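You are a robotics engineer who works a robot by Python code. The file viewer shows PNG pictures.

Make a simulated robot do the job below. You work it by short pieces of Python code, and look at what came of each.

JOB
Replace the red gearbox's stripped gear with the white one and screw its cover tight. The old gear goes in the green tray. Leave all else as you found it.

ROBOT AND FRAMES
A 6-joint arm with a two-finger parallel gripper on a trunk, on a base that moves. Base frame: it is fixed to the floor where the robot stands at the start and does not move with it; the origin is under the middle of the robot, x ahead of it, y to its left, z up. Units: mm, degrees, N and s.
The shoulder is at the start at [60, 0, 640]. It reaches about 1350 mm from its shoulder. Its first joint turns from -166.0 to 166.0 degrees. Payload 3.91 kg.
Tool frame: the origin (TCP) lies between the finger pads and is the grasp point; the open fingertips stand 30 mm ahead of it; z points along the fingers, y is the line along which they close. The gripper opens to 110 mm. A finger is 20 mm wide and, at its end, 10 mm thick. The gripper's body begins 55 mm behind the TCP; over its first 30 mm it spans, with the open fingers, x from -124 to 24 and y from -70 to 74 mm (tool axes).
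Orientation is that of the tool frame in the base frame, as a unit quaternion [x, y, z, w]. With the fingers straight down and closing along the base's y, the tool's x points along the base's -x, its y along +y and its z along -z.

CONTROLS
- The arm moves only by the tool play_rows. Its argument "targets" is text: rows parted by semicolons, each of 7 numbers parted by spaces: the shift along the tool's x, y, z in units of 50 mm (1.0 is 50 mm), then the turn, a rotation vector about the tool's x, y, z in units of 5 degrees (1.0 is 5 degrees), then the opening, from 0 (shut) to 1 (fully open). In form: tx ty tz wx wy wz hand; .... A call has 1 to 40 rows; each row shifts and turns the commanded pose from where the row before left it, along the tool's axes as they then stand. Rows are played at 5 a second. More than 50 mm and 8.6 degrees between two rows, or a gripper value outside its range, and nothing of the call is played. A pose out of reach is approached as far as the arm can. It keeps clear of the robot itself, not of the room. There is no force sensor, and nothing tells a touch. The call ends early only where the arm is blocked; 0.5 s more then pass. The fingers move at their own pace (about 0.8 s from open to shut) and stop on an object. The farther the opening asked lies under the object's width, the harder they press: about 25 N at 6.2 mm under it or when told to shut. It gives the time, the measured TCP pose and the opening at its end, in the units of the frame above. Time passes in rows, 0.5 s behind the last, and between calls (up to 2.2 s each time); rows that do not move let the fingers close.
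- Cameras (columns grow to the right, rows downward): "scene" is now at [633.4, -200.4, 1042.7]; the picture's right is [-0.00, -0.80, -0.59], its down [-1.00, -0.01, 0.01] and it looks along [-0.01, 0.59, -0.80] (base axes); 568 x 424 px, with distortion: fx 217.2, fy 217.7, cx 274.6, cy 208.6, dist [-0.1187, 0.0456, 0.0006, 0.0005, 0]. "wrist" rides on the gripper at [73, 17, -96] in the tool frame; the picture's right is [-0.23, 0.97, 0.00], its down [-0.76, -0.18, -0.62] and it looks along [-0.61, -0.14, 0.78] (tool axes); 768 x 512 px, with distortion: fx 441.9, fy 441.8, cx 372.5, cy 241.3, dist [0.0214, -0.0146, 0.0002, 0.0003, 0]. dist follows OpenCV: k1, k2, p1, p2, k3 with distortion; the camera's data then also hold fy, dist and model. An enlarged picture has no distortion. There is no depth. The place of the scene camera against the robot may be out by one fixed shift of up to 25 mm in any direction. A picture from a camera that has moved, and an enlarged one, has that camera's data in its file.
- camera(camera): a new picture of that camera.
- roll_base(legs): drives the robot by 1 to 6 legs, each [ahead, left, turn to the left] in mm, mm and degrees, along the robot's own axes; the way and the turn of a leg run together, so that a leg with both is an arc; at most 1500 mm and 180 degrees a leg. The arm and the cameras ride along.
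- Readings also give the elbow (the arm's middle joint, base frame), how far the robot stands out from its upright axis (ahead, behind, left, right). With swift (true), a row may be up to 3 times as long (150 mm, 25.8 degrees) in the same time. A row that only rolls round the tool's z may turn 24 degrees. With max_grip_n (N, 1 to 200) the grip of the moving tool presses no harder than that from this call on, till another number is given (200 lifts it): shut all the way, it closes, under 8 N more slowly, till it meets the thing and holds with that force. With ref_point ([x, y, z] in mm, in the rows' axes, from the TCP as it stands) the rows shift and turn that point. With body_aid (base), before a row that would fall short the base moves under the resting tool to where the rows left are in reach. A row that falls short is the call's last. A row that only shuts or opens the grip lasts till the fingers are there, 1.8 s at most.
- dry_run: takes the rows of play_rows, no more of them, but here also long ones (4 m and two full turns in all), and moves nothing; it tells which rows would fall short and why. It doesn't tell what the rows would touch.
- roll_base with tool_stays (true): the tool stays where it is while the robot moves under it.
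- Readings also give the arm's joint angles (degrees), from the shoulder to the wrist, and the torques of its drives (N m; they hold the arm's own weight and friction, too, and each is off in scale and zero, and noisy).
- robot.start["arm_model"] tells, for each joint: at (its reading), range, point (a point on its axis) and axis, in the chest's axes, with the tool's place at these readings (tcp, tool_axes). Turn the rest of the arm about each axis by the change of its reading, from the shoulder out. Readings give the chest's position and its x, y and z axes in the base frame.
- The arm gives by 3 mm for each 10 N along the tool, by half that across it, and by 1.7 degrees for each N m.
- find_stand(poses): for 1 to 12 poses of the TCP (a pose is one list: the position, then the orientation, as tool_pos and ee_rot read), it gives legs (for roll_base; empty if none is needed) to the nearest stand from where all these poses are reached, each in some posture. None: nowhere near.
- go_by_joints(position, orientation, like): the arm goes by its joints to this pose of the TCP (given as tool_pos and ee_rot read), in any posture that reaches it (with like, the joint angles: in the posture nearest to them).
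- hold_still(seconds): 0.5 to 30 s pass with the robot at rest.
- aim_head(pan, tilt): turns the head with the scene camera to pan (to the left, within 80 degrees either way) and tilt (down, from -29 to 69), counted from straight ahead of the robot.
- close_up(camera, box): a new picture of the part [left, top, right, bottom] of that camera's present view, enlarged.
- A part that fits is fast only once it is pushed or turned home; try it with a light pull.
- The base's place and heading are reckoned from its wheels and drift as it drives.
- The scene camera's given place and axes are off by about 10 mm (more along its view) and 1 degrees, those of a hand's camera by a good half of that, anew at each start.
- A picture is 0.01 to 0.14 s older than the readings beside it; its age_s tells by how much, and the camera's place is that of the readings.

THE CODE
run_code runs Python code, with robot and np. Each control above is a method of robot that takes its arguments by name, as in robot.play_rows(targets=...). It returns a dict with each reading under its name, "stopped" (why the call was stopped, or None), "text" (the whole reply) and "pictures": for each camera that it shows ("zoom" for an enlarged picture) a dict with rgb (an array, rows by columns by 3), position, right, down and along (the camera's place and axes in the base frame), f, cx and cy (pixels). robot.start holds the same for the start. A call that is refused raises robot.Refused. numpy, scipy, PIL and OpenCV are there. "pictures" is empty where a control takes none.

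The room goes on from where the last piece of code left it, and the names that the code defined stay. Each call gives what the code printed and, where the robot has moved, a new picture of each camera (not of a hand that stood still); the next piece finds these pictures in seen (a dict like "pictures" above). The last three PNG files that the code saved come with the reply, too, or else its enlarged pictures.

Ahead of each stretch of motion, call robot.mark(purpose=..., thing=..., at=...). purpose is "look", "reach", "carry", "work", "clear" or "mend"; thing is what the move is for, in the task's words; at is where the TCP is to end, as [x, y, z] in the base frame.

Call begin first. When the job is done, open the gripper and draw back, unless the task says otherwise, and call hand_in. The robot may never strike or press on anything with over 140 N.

Request:
begin()

```text
The code runs in /workdir/runs/start0.
time_s: 0.0
tool_pos: [524.7, -277.7, 1017.8]
ee_rot: [0.0, 1.0, 0.0, -0.001]
gripper_width: 110.0
joint angles: [30.9, -5.4, 0.0, 101.3, 0.0, 84.1, -30.9]
joint torques: [1.27, -29.9, 0.22, -31.12, 0.2, -0.33, 0.22]
elbow: [49.4, 4.8, 1236.3]
robot x, y, heading: [3.8, -3.5, -0.2]
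stands out: [651.0, 305.0, 305.0, 348.0]
chest position: [60.6, 0.2, 639.2]
chest axes: [[1.0, 0.0, -0.0023], [0.0, 1.0, 0.0008], [0.0023, -0.0008, 1.0]]
head pan, tilt: [36.4, 0.8]
at 0 s; pictures: scene, wrist
```

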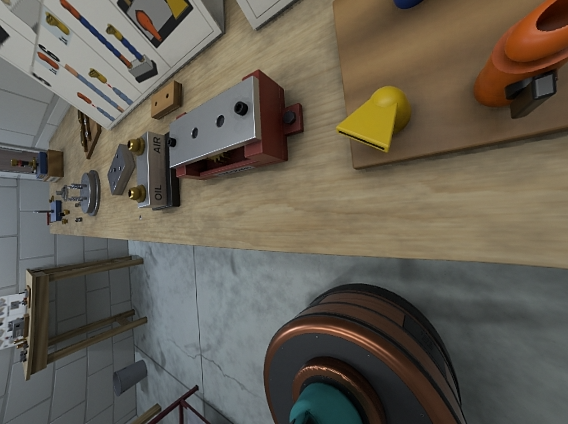

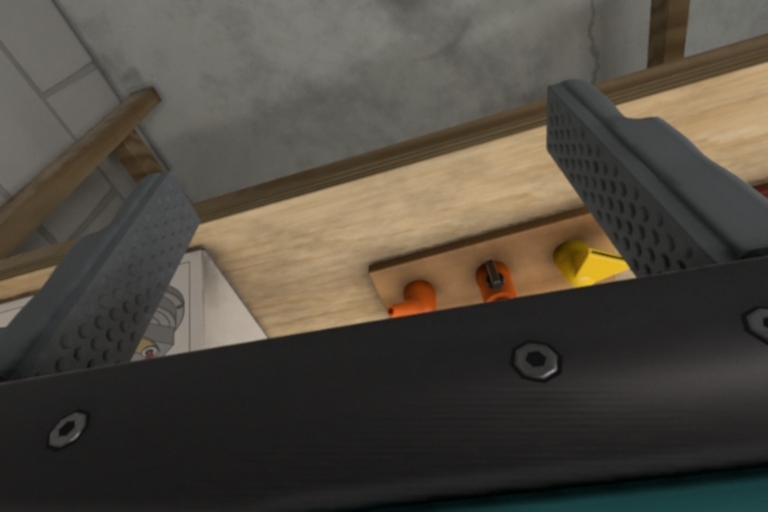

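```python
for k,v in robot.start.items():
    if k!='pictures': print(k, v)
for k,p in robot.start['pictures'].items():
    print(k,{a:b for a,b in p.items() if a!='rgb'})
print([m for m in dir(robot) if not m.startswith('_')])
import inspect
r=robot.close_up(camera='scene', box=[130,50,330,220])
print(r['text'])
```

```text
stopped None
text time_s: 0.0
tool_pos: [524.7, -277.7, 1017.8]
ee_rot: [0.0, 1.0, 0.0, -0.001]
gripper_width: 110.0
joint angles: [30.9, -5.4, 0.0, 101.3, 0.0, 84.1, -30.9]
joint torques: [1.27, -29.9, 0.22, -31.12, 0.2, -0.33, 0.22]
elbow: [49.4, 4.8, 1236.3]
robot x, y, heading: [3.8, -3.5, -0.2]
stands out: [651.0, 305.0, 305.0, 348.0]
chest position: [60.6, 0.2, 639.2]
chest axes: [[1.0, 0.0, -0.0023], [0.0, 1.0, 0.0008], [0.0023, -0.0008, 1.0]]
head pan, tilt: [36.4, 0.8]
time_s 0.0
tool_pos [524.7, -277.7, 1017.8]
ee_rot [0.0, 1.0, 0.0, -0.001]
gripper_width 110.0
joint angles [30.9, -5.4, 0.0, 101.3, 0.0, 84.1, -30.9]
joint torques [1.27, -29.9, 0.22, -31.12, 0.2, -0.33, 0.22]
elbow [49.4, 4.8, 1236.3]
robot x, y, heading [3.8, -3.5, -0.2]
stands out [651.0, 305.0, 305.0, 348.0]
chest position [60.6, 0.2, 639.2]
chest axes [[1.0, 0.0, -0.0023], [0.0, 1.0, 0.0008], [0.0023, -0.0008, 1.0]]
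head pan, tilt [36.4, 0.8]
arm_model {'at': [30.9, -5.43, 0.0, 101.28, 0.04, 84.09, -30.9], 'range': [[-164.0, 164.0], [-84.0, 118.0], [0.0, 0.0], [2.0, 147.0], [-164.0, 164.0], [-115.0, 115.0], [-172.0, 172.0]], 'point': [[-1.1, 0.4, -149.3], [-1.5, 0.5, 0.7], [-16.4, 9.3, 177.7], [-11.6, 6.2, 595.2], [141.9, -85.6, 623.8], [459.6, -275.8, 586.8], [459.8, -275.8, 516.8]], 'axis': [[0.0023, -0.0008, -1.0], [0.5136, 0.858, 0.0005], [0.0, 0.0, 0.0], [0.5136, 0.858, 0.0005], [0.8538, -0.511, -0.0994], [0.5137, 0.858, 0.0011], [0.0037, -0.0009, -1.0]], 'slides': [False, False, False, False, False, False, False], 'tcp': [460.3, -276.0, 381.8], 'tool_axes': [[-1.0, 0.0001, -0.0037], [0.0001, 1.0, -0.0009], [0.0037, -0.0009, -1.0]]}
scene {'position': array([ 633.4, -200.4, 1042.7]), 'right': array([-6.000e-04, -8.048e-01, -5.936e-01]), 'down': array([-0.9999, -0.008 ,  0.0119]), 'along': array([-0.0143,  0.5935, -0.8047]), 'f': 217.2, 'cx': 274.6, 'cy': 208.6, 'fy': 217.7, 'dist': array([-0.1187,  0.0456,  0.0006,  0.0005,  0.    ]), 'model': 'radial', 'age_s': 0.022}
wrist {'position': array([ 452. , -260.6, 1113.6]), 'right': array([0.2269, 0.9739, 0.0017]), 'down': array([ 0.762 , -0.1786,  0.6224]), 'along': array([ 0.6065, -0.1399, -0.7827]), 'f': 441.9, 'cx': 372.5, 'cy': 241.3, 'fy': 441.8, 'dist': array([ 0.0214, -0.0146,  0.0002,  0.0003,  0.    ]), 'model': 'radial', 'age_s': 0.025}
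['Refused', 'start']
2.29 times; it has an f, cx and cy of its own
at 0 s; pictures: 002_zoom.png
```

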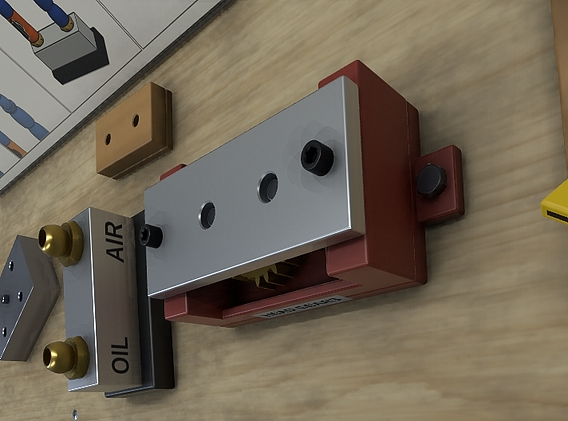

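```python
import cv2
from PIL import Image
def save(name,arr): Image.fromarray(np.asarray(arr).astype(np.uint8)).save(name)
r=robot.camera(camera='scene')
S0=r['pictures']['scene']
save('s0.png',cv2.resize(S0['rgb'],None,fx=2.5,fy=2.5,interpolation=cv2.INTER_CUBIC))
z=robot.close_up(camera='scene', box=[0,100,170,250])['pictures']['zoom']
save('z1.png',cv2.resize(z['rgb'],None,fx=2,fy=2,interpolation=cv2.INTER_CUBIC))
z=robot.close_up(camera='scene', box=[0,0,260,170])['pictures']['zoom']
save('z2.png',cv2.resize(z['rgb'],None,fx=2,fy=2,interpolation=cv2.INTER_CUBIC))
```

```text
at 0 s; pictures: s0.png, z1.png, z2.png
```

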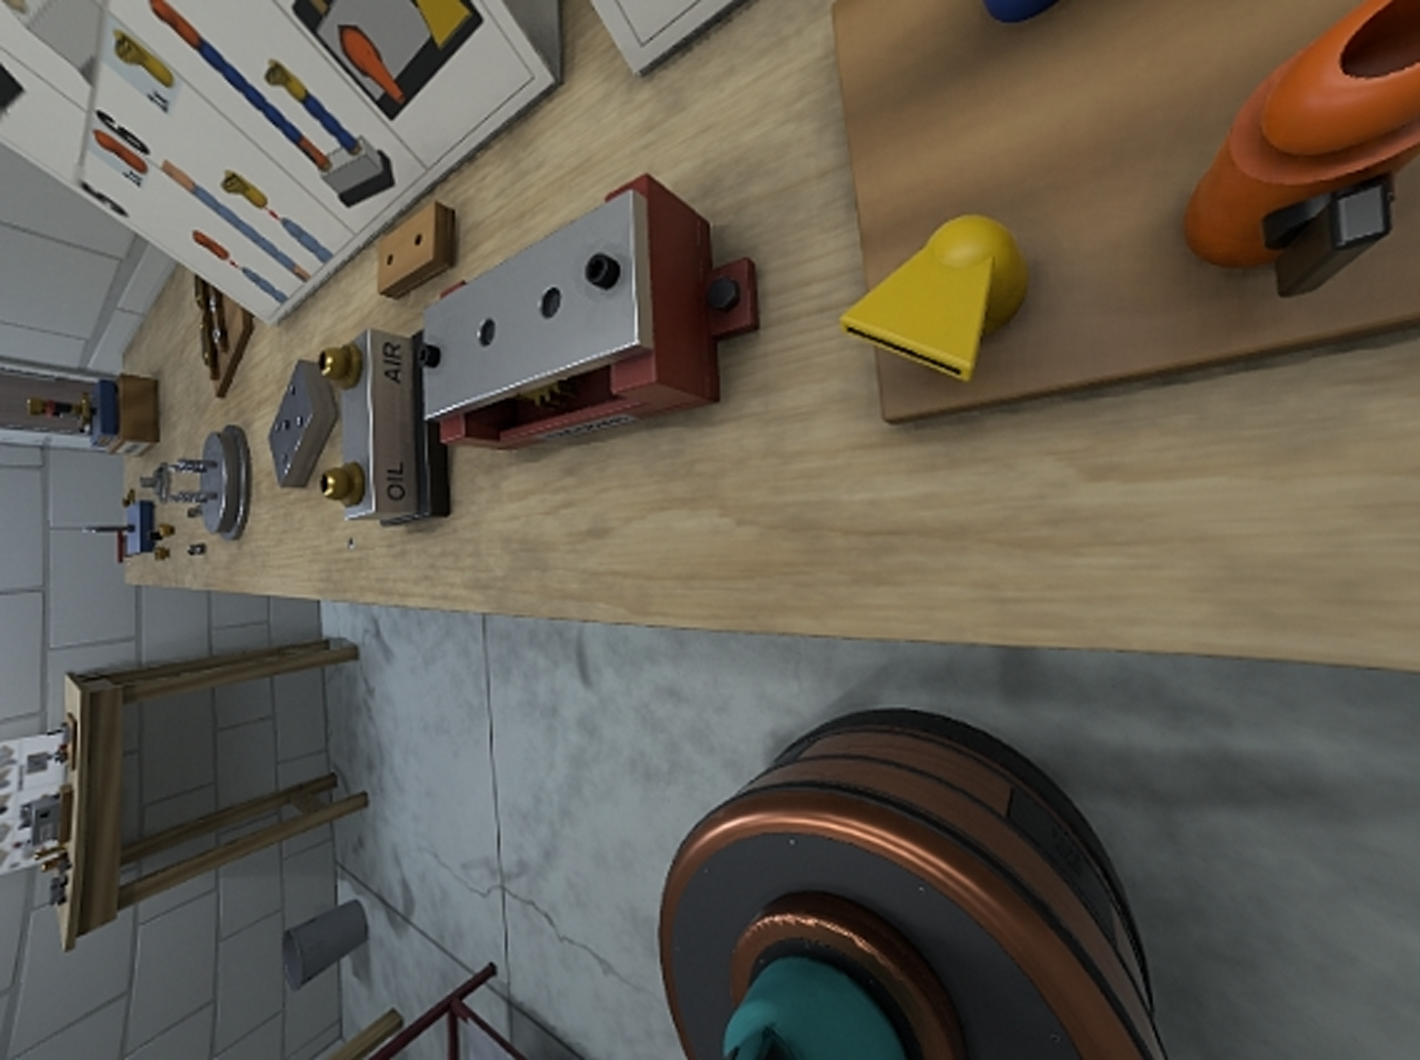

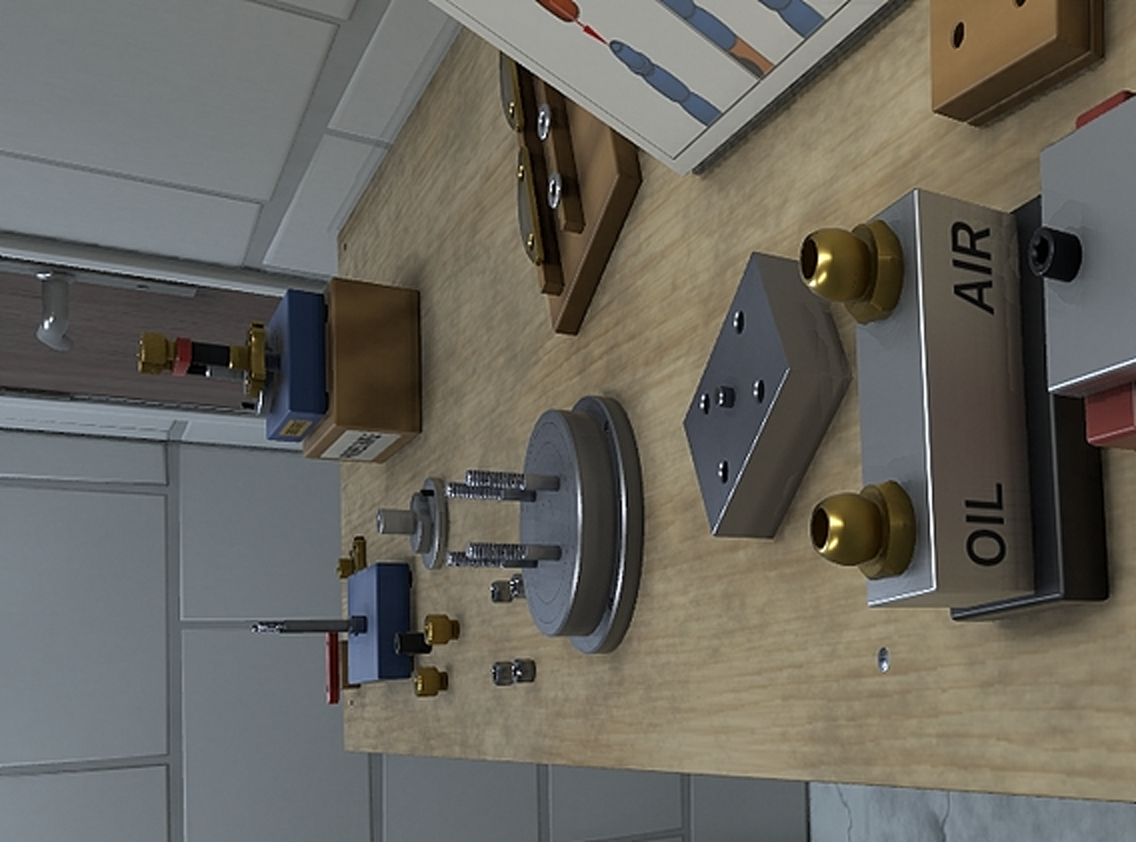

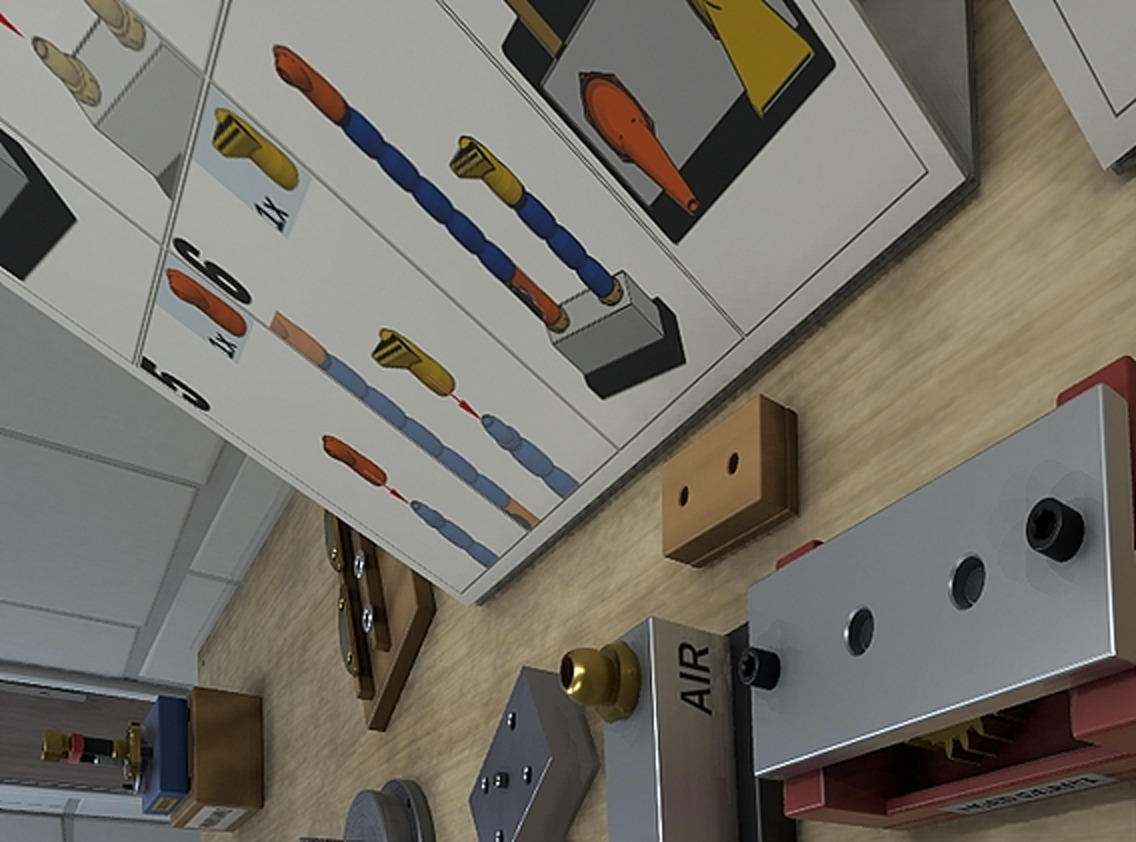

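```python
robot.mark(purpose="look", thing="white gear, green tray and key", at=[524.7,-277.7,1017.8])
r=robot.aim_head(pan=-40, tilt=0)
print(r['text'])
S1=r['pictures']['scene'] if 'scene' in r['pictures'] else robot.camera(camera='scene')['pictures']['scene']
print({a:b for a,b in S1.items() if a!='rgb'})
save('s1.png',cv2.resize(S1['rgb'],None,fx=2.5,fy=2.5,interpolation=cv2.INTER_CUBIC))
```

```text
time_s: 1.9
tool_pos: [524.7, -277.5, 1017.5]
ee_rot: [0.0, 1.0, 0.001, -0.001]
gripper_width: 110.0
joint angles: [30.9, -5.4, 0.0, 101.3, 0.0, 84.1, -30.9]
joint torques: [1.36, -29.6, 0.25, -31.05, 0.1, -0.27, 0.19]
elbow: [52.4, 5.9, 1233.6]
robot x, y, heading: [3.8, -3.5, -0.2]
stands out: [652.0, 305.0, 305.0, 360.0]
chest position: [60.6, 0.2, 639.2]
chest axes: [[1.0, 0.0, -0.0023], [0.0, 1.0, 0.0008], [0.0023, -0.0008, 1.0]]
head pan, tilt: [-40.1, 0.1]
{'position': array([ 635. , -361.3, 1047.5]), 'right': array([ 0.0012, -0.7664,  0.6424]), 'down': array([-1.    ,  0.001 ,  0.0031]), 'along': array([-0.003 , -0.6424, -0.7664]), 'f': 217.2, 'cx': 274.6, 'cy': 208.6, 'fy': 217.7, 'dist': array([-0.1187,  0.0456,  0.0006,  0.0005,  0.    ]), 'model': 'radial', 'age_s': 0.044}
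at 2 s; pictures: scene, wrist, s1.png
```

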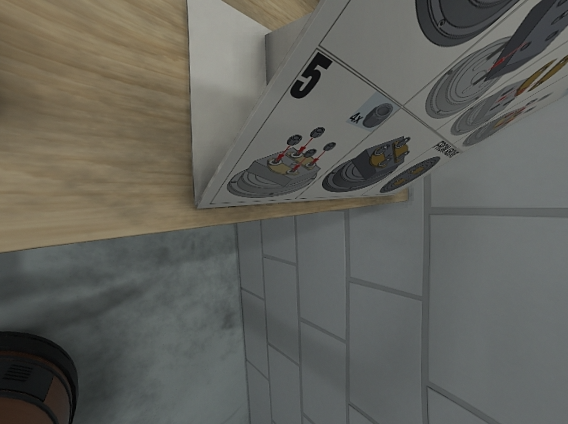

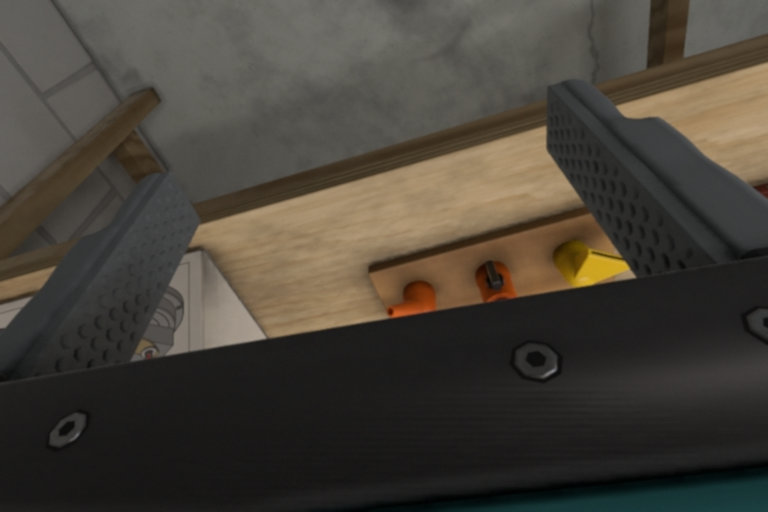

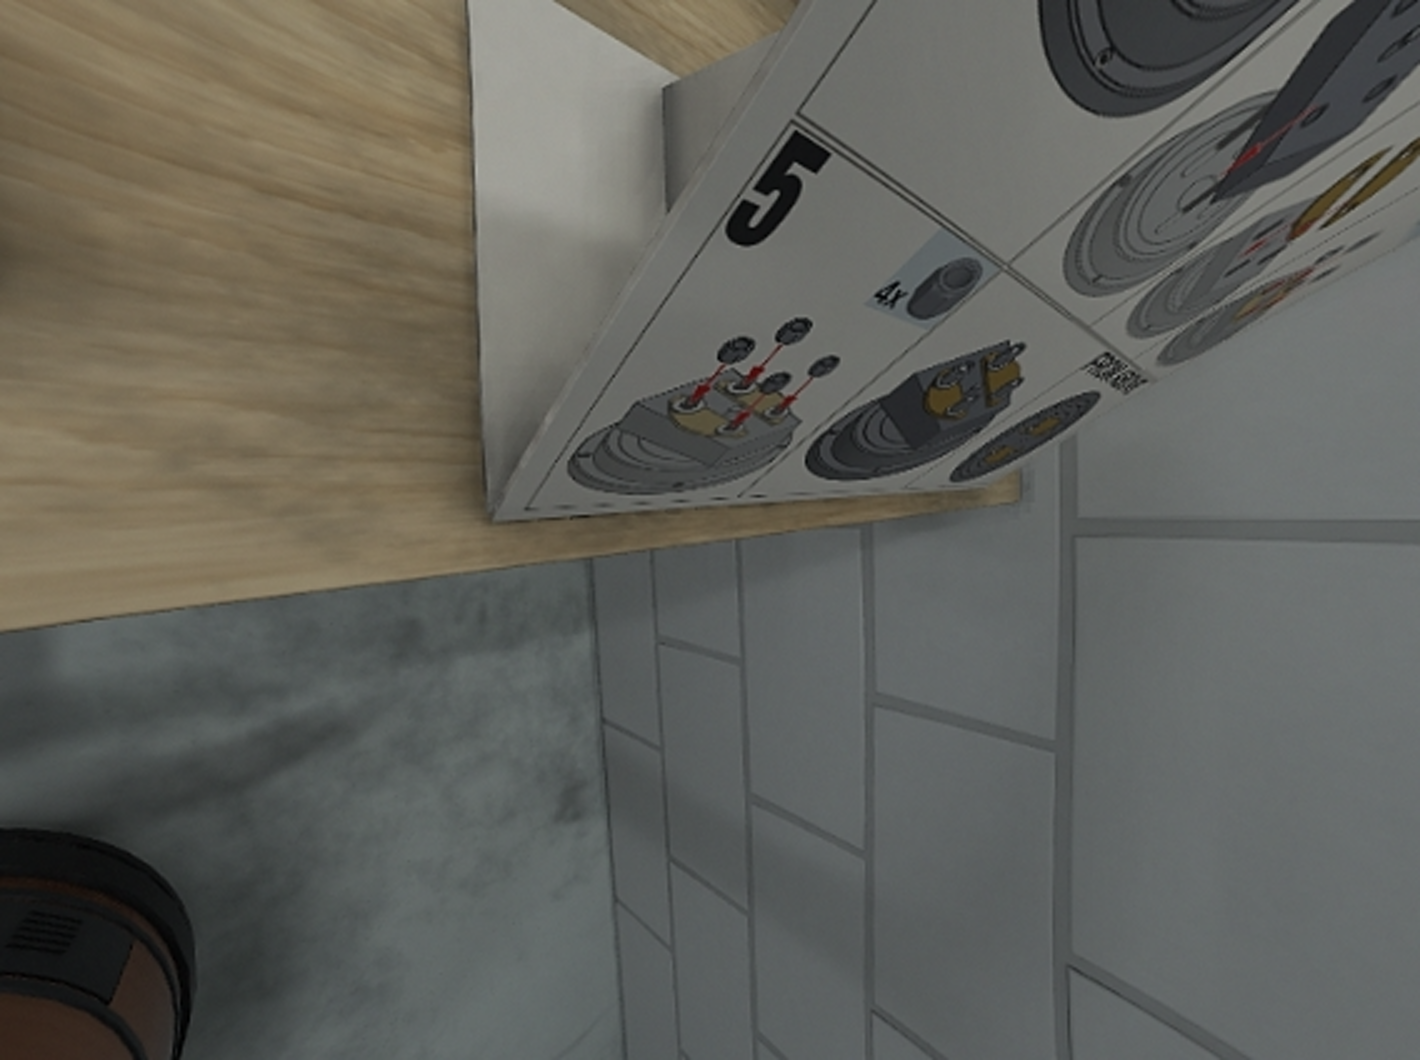

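```python
r=robot.aim_head(pan=25, tilt=-29)
S2=r['pictures']['scene']
print({a:b for a,b in S2.items() if a!='rgb'})
save('s2.png',cv2.resize(S2['rgb'],None,fx=2.5,fy=2.5,interpolation=cv2.INTER_CUBIC))
```

```text
Traceback (most recent call last):
  File "code4", line 3, in <module>
    S2=r['pictures']['scene']
       ~~~~~~~~~~~~~^^^^^^^^^
KeyError: 'scene'
at 4 s; pictures: scene, wrist
```

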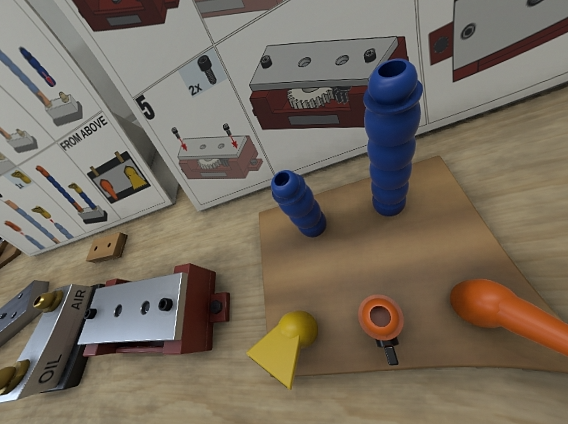

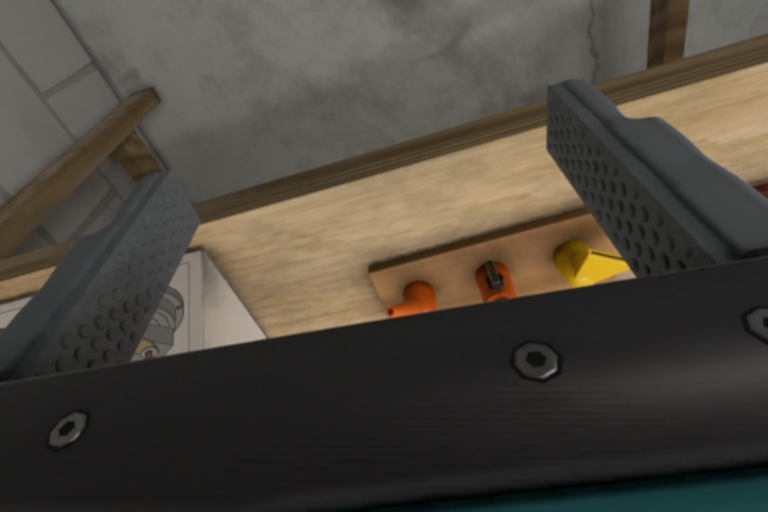

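```python
def cam(c='scene'): return robot.camera(camera=c)['pictures'][c]
def zoom(c,box,name=None,s=2):
    z=robot.close_up(camera=c, box=[int(b) for b in box])['pictures']['zoom']
    if name: save(name,cv2.resize(z['rgb'],None,fx=s,fy=s,interpolation=cv2.INTER_CUBIC))
    return z
def info(p): print({a:b for a,b in p.items() if a!='rgb'})
S2=cam(); info(S2)
zoom('scene',[90,0,370,210],'z1.png')
zoom('scene',[300,0,568,200],'z2.png')
Z2=zoom('scene',[60,220,260,370],'z3.png')
```

```text
{'position': array([ 694.6, -234.5, 1054.6]), 'right': array([-9.000e-04, -9.058e-01, -4.236e-01]), 'down': array([-0.8782,  0.2033, -0.4328]), 'along': array([ 0.4782,  0.3717, -0.7957]), 'f': 217.2, 'cx': 274.6, 'cy': 208.6, 'fy': 217.7, 'dist': array([-0.1187,  0.0456,  0.0006,  0.0005,  0.    ]), 'model': 'radial', 'age_s': 0.037}
at 4 s; pictures: z1.png, z2.png, z3.png
```

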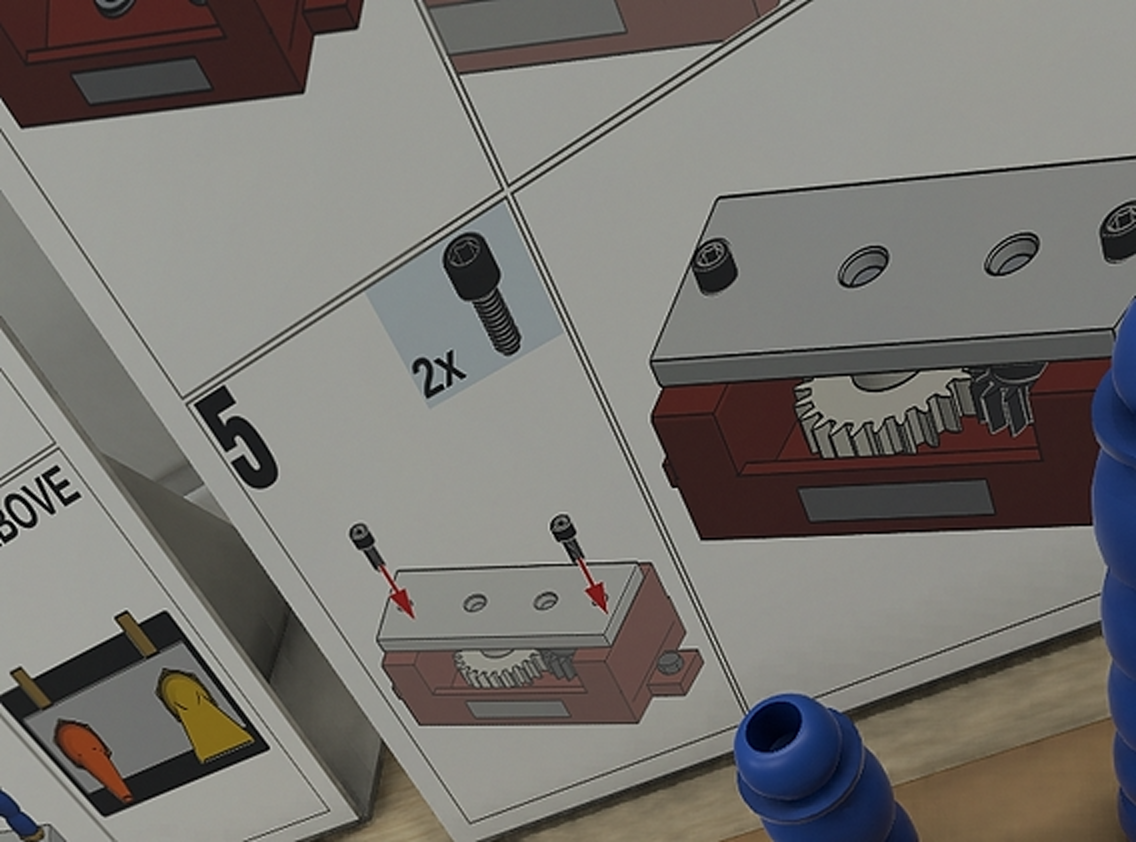

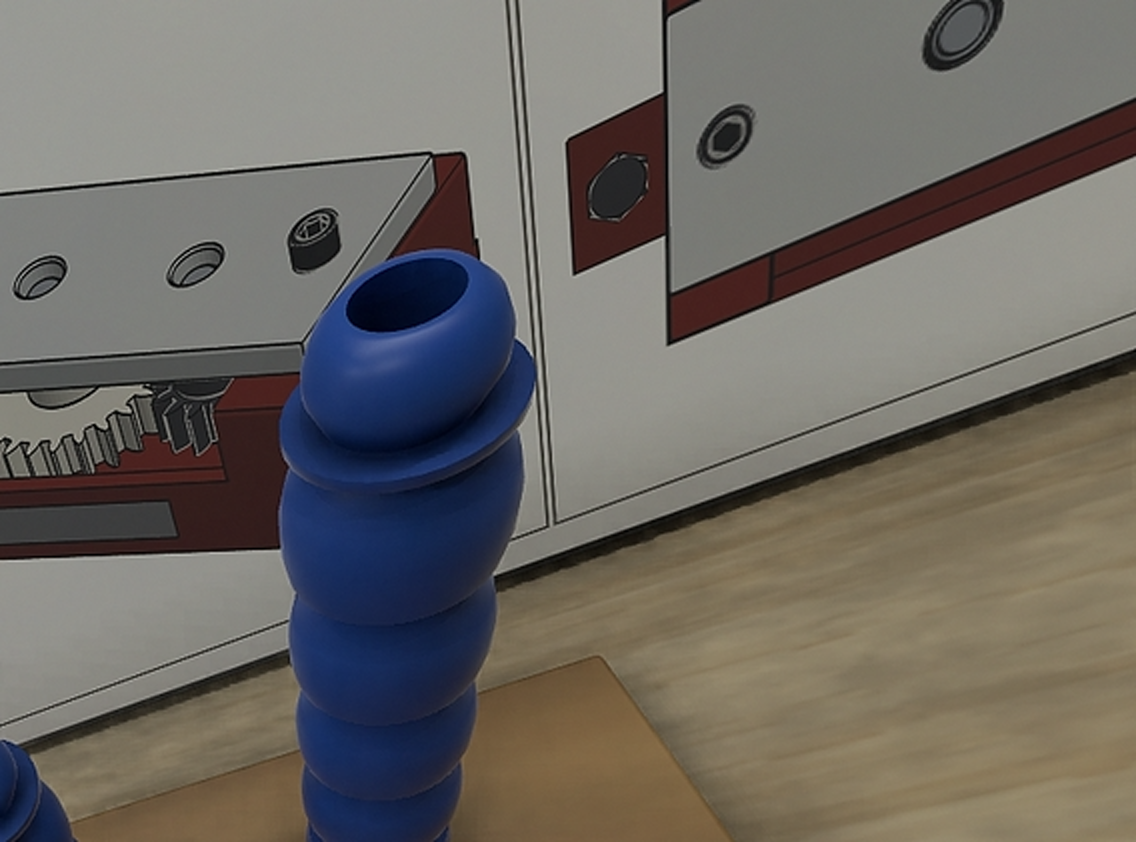

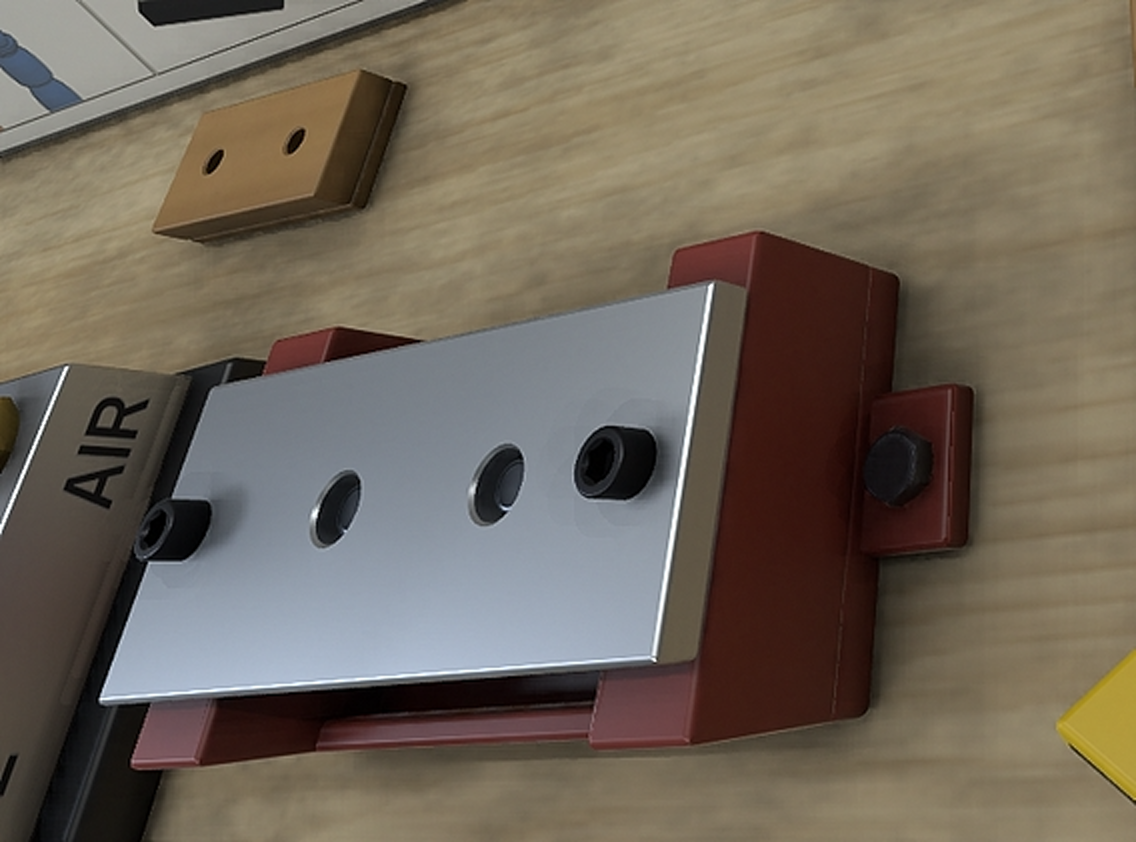

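```python
robot.aim_head(pan=78, tilt=25)
S3=cam(); info(S3)
save('s3.png',cv2.resize(np.rot90(S3['rgb'],-1).copy(),None,fx=2.5,fy=2.5,interpolation=cv2.INTER_CUBIC))
```

```text
{'position': array([ 578.1, -152. , 1121. ]), 'right': array([-0.0019, -0.2053, -0.9787]), 'down': array([-0.9063, -0.4132,  0.0884]), 'along': array([-0.4226,  0.8872, -0.1853]), 'f': 217.2, 'cx': 274.6, 'cy': 208.6, 'fy': 217.7, 'dist': array([-0.1187,  0.0456,  0.0006,  0.0005,  0.    ]), 'model': 'radial', 'age_s': 0.022}
at 5 s; pictures: scene, wrist, s3.png
```

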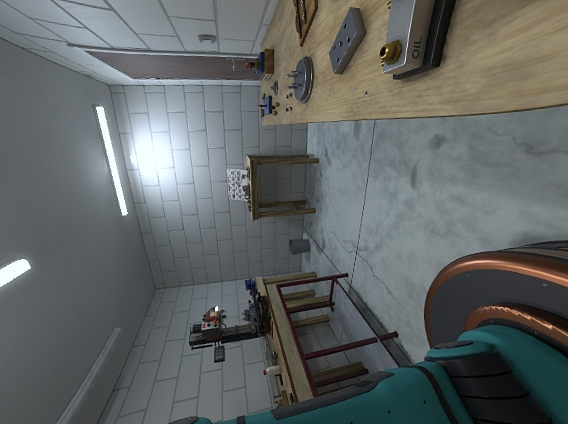

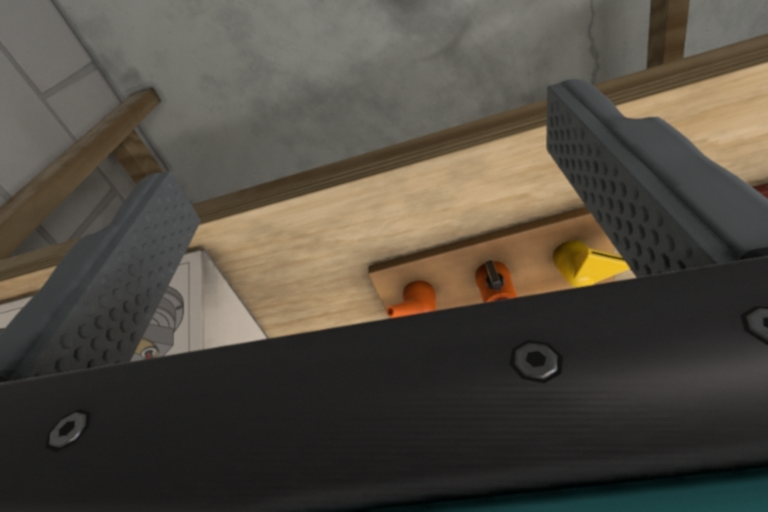

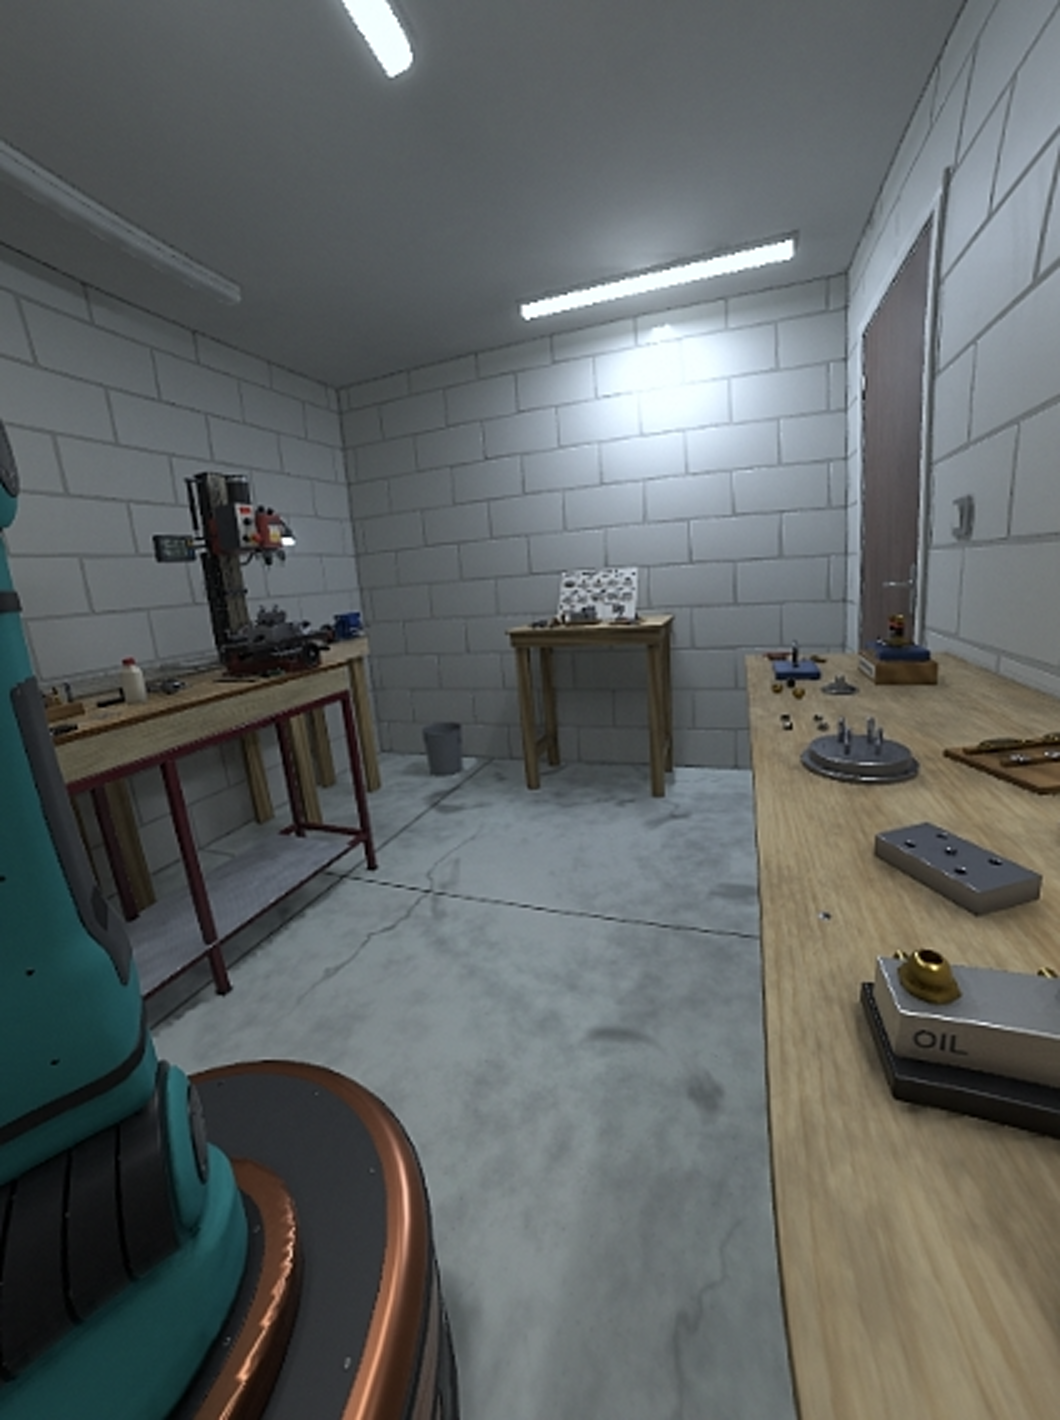

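```python
def zr(c,box,name,s=2,k=-1):
    z=zoom(c,box)
    save(name,cv2.resize(np.rot90(z['rgb'],k).copy(),None,fx=s,fy=s,interpolation=cv2.INTER_CUBIC))
    return z
zr('scene',[205,150,300,225],'z1.png')
zr('scene',[220,270,400,424],'z2.png')
zr('scene',[230,0,380,130],'z3.png')
```

```text
at 5 s; pictures: z1.png, z2.png, z3.png
```

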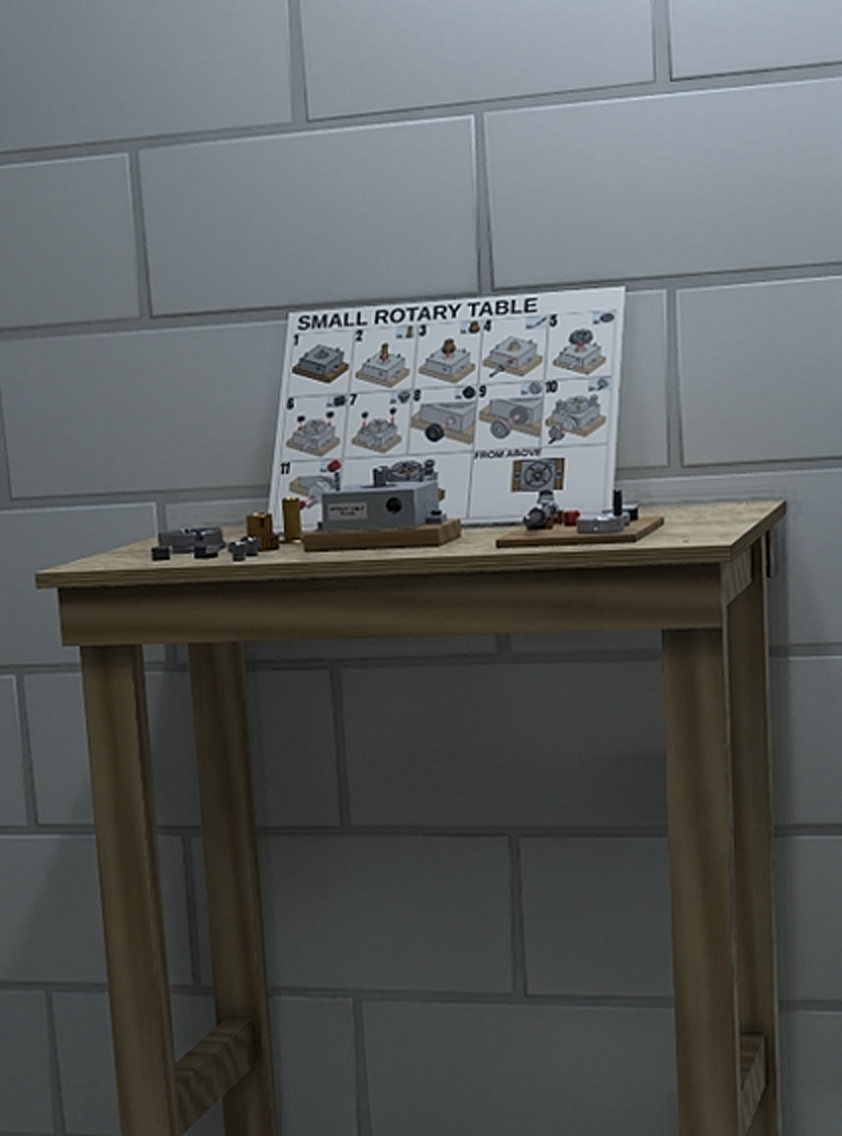

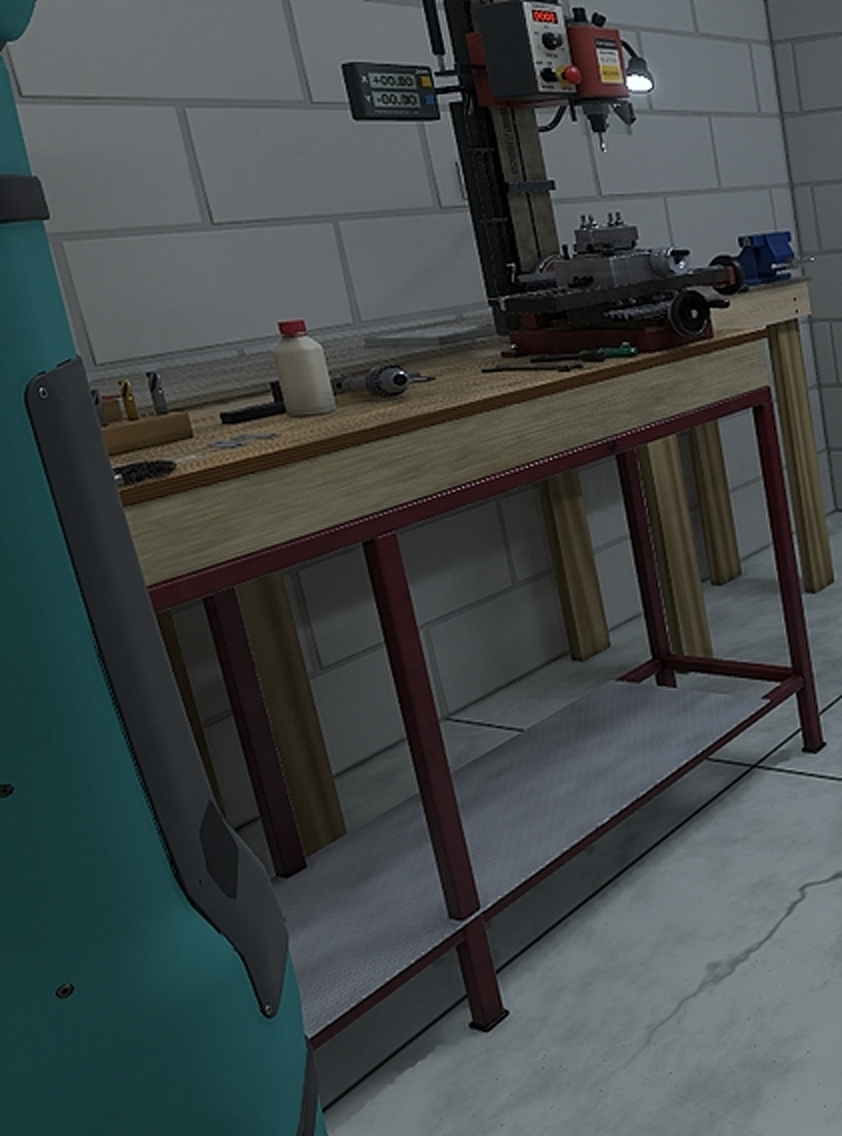

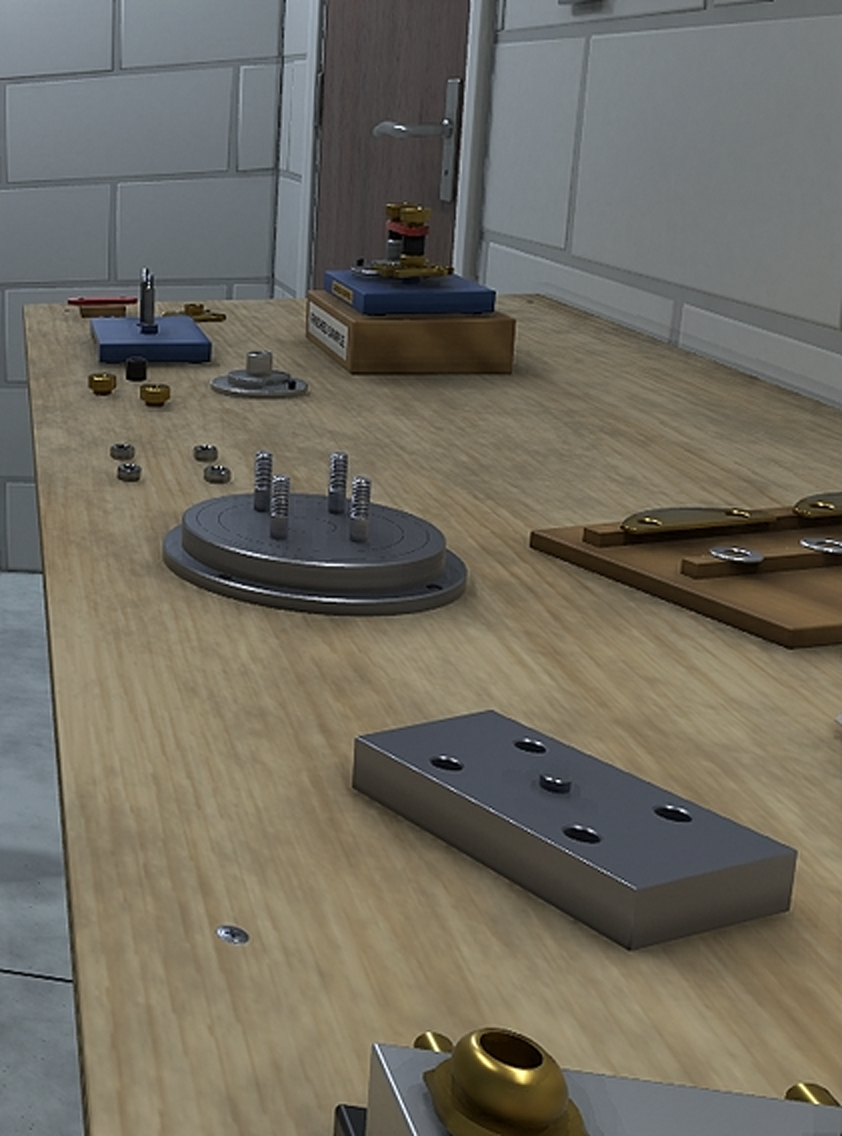

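```python
robot.aim_head(pan=-45, tilt=-29)
S4=cam(); info(S4)
save('s4.png',cv2.resize(S4['rgb'],None,fx=2.5,fy=2.5,interpolation=cv2.INTER_CUBIC))
```

```text
{'position': array([ 694.5, -349.9, 1074.7]), 'right': array([ 0.0013, -0.7082,  0.706 ]), 'down': array([-0.8786, -0.338 , -0.3373]), 'along': array([ 0.4775, -0.6199, -0.6227]), 'f': 217.2, 'cx': 274.6, 'cy': 208.6, 'fy': 217.7, 'dist': array([-0.1187,  0.0456,  0.0006,  0.0005,  0.    ]), 'model': 'radial', 'age_s': 0.017}
at 8 s; pictures: scene, wrist, s4.png
```

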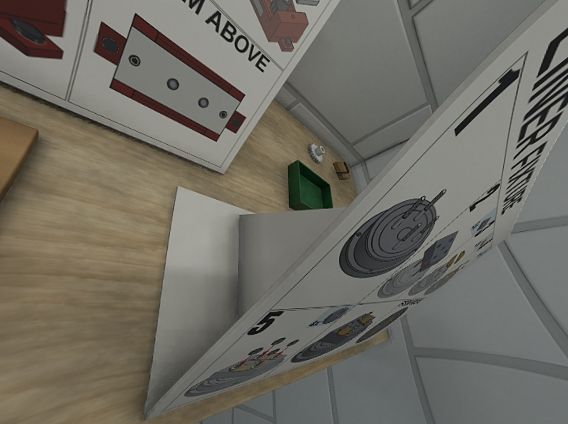

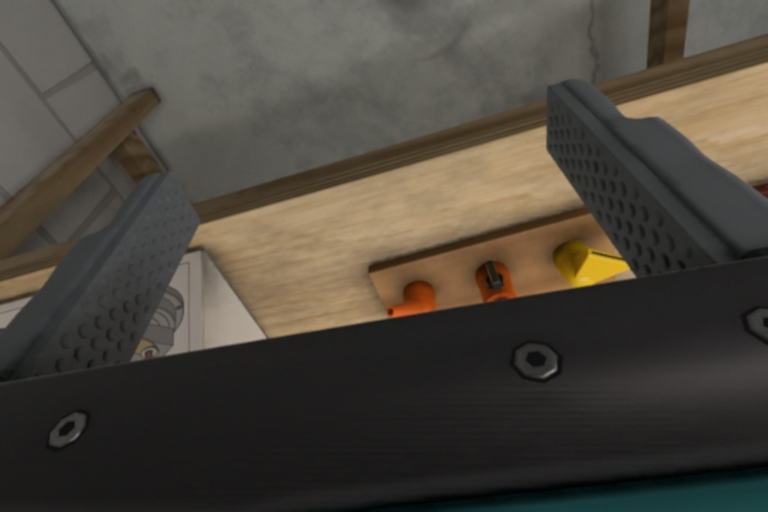

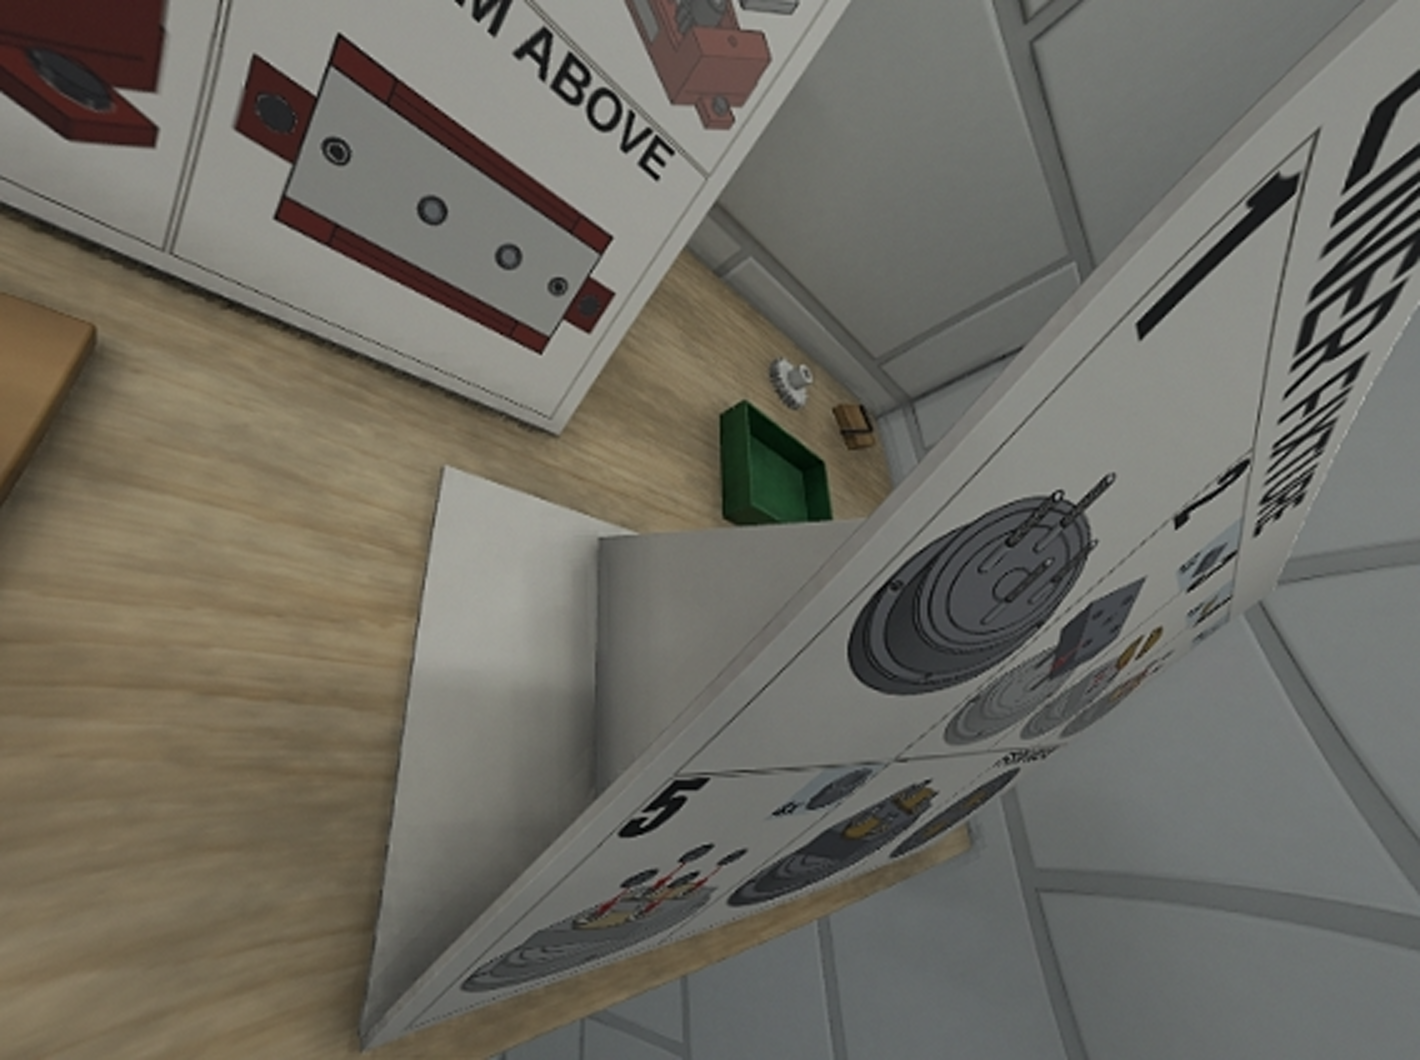

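```python
Z4=zoom('scene',[275,130,375,215],'z1.png'); info(Z4)
Z4b=zoom('scene',[300,135,365,190],'z2.png')
```

```text
{'position': array([ 694.5, -349.9, 1074.7]), 'right': array([ 0.0013, -0.7082,  0.706 ]), 'down': array([-0.8786, -0.338 , -0.3373]), 'along': array([ 0.4775, -0.6199, -0.6227]), 'f': 1038.4, 'cx': 33.6, 'cy': 389.8, 'age_s': 0.017}
at 8 s; pictures: z1.png, z2.png
```

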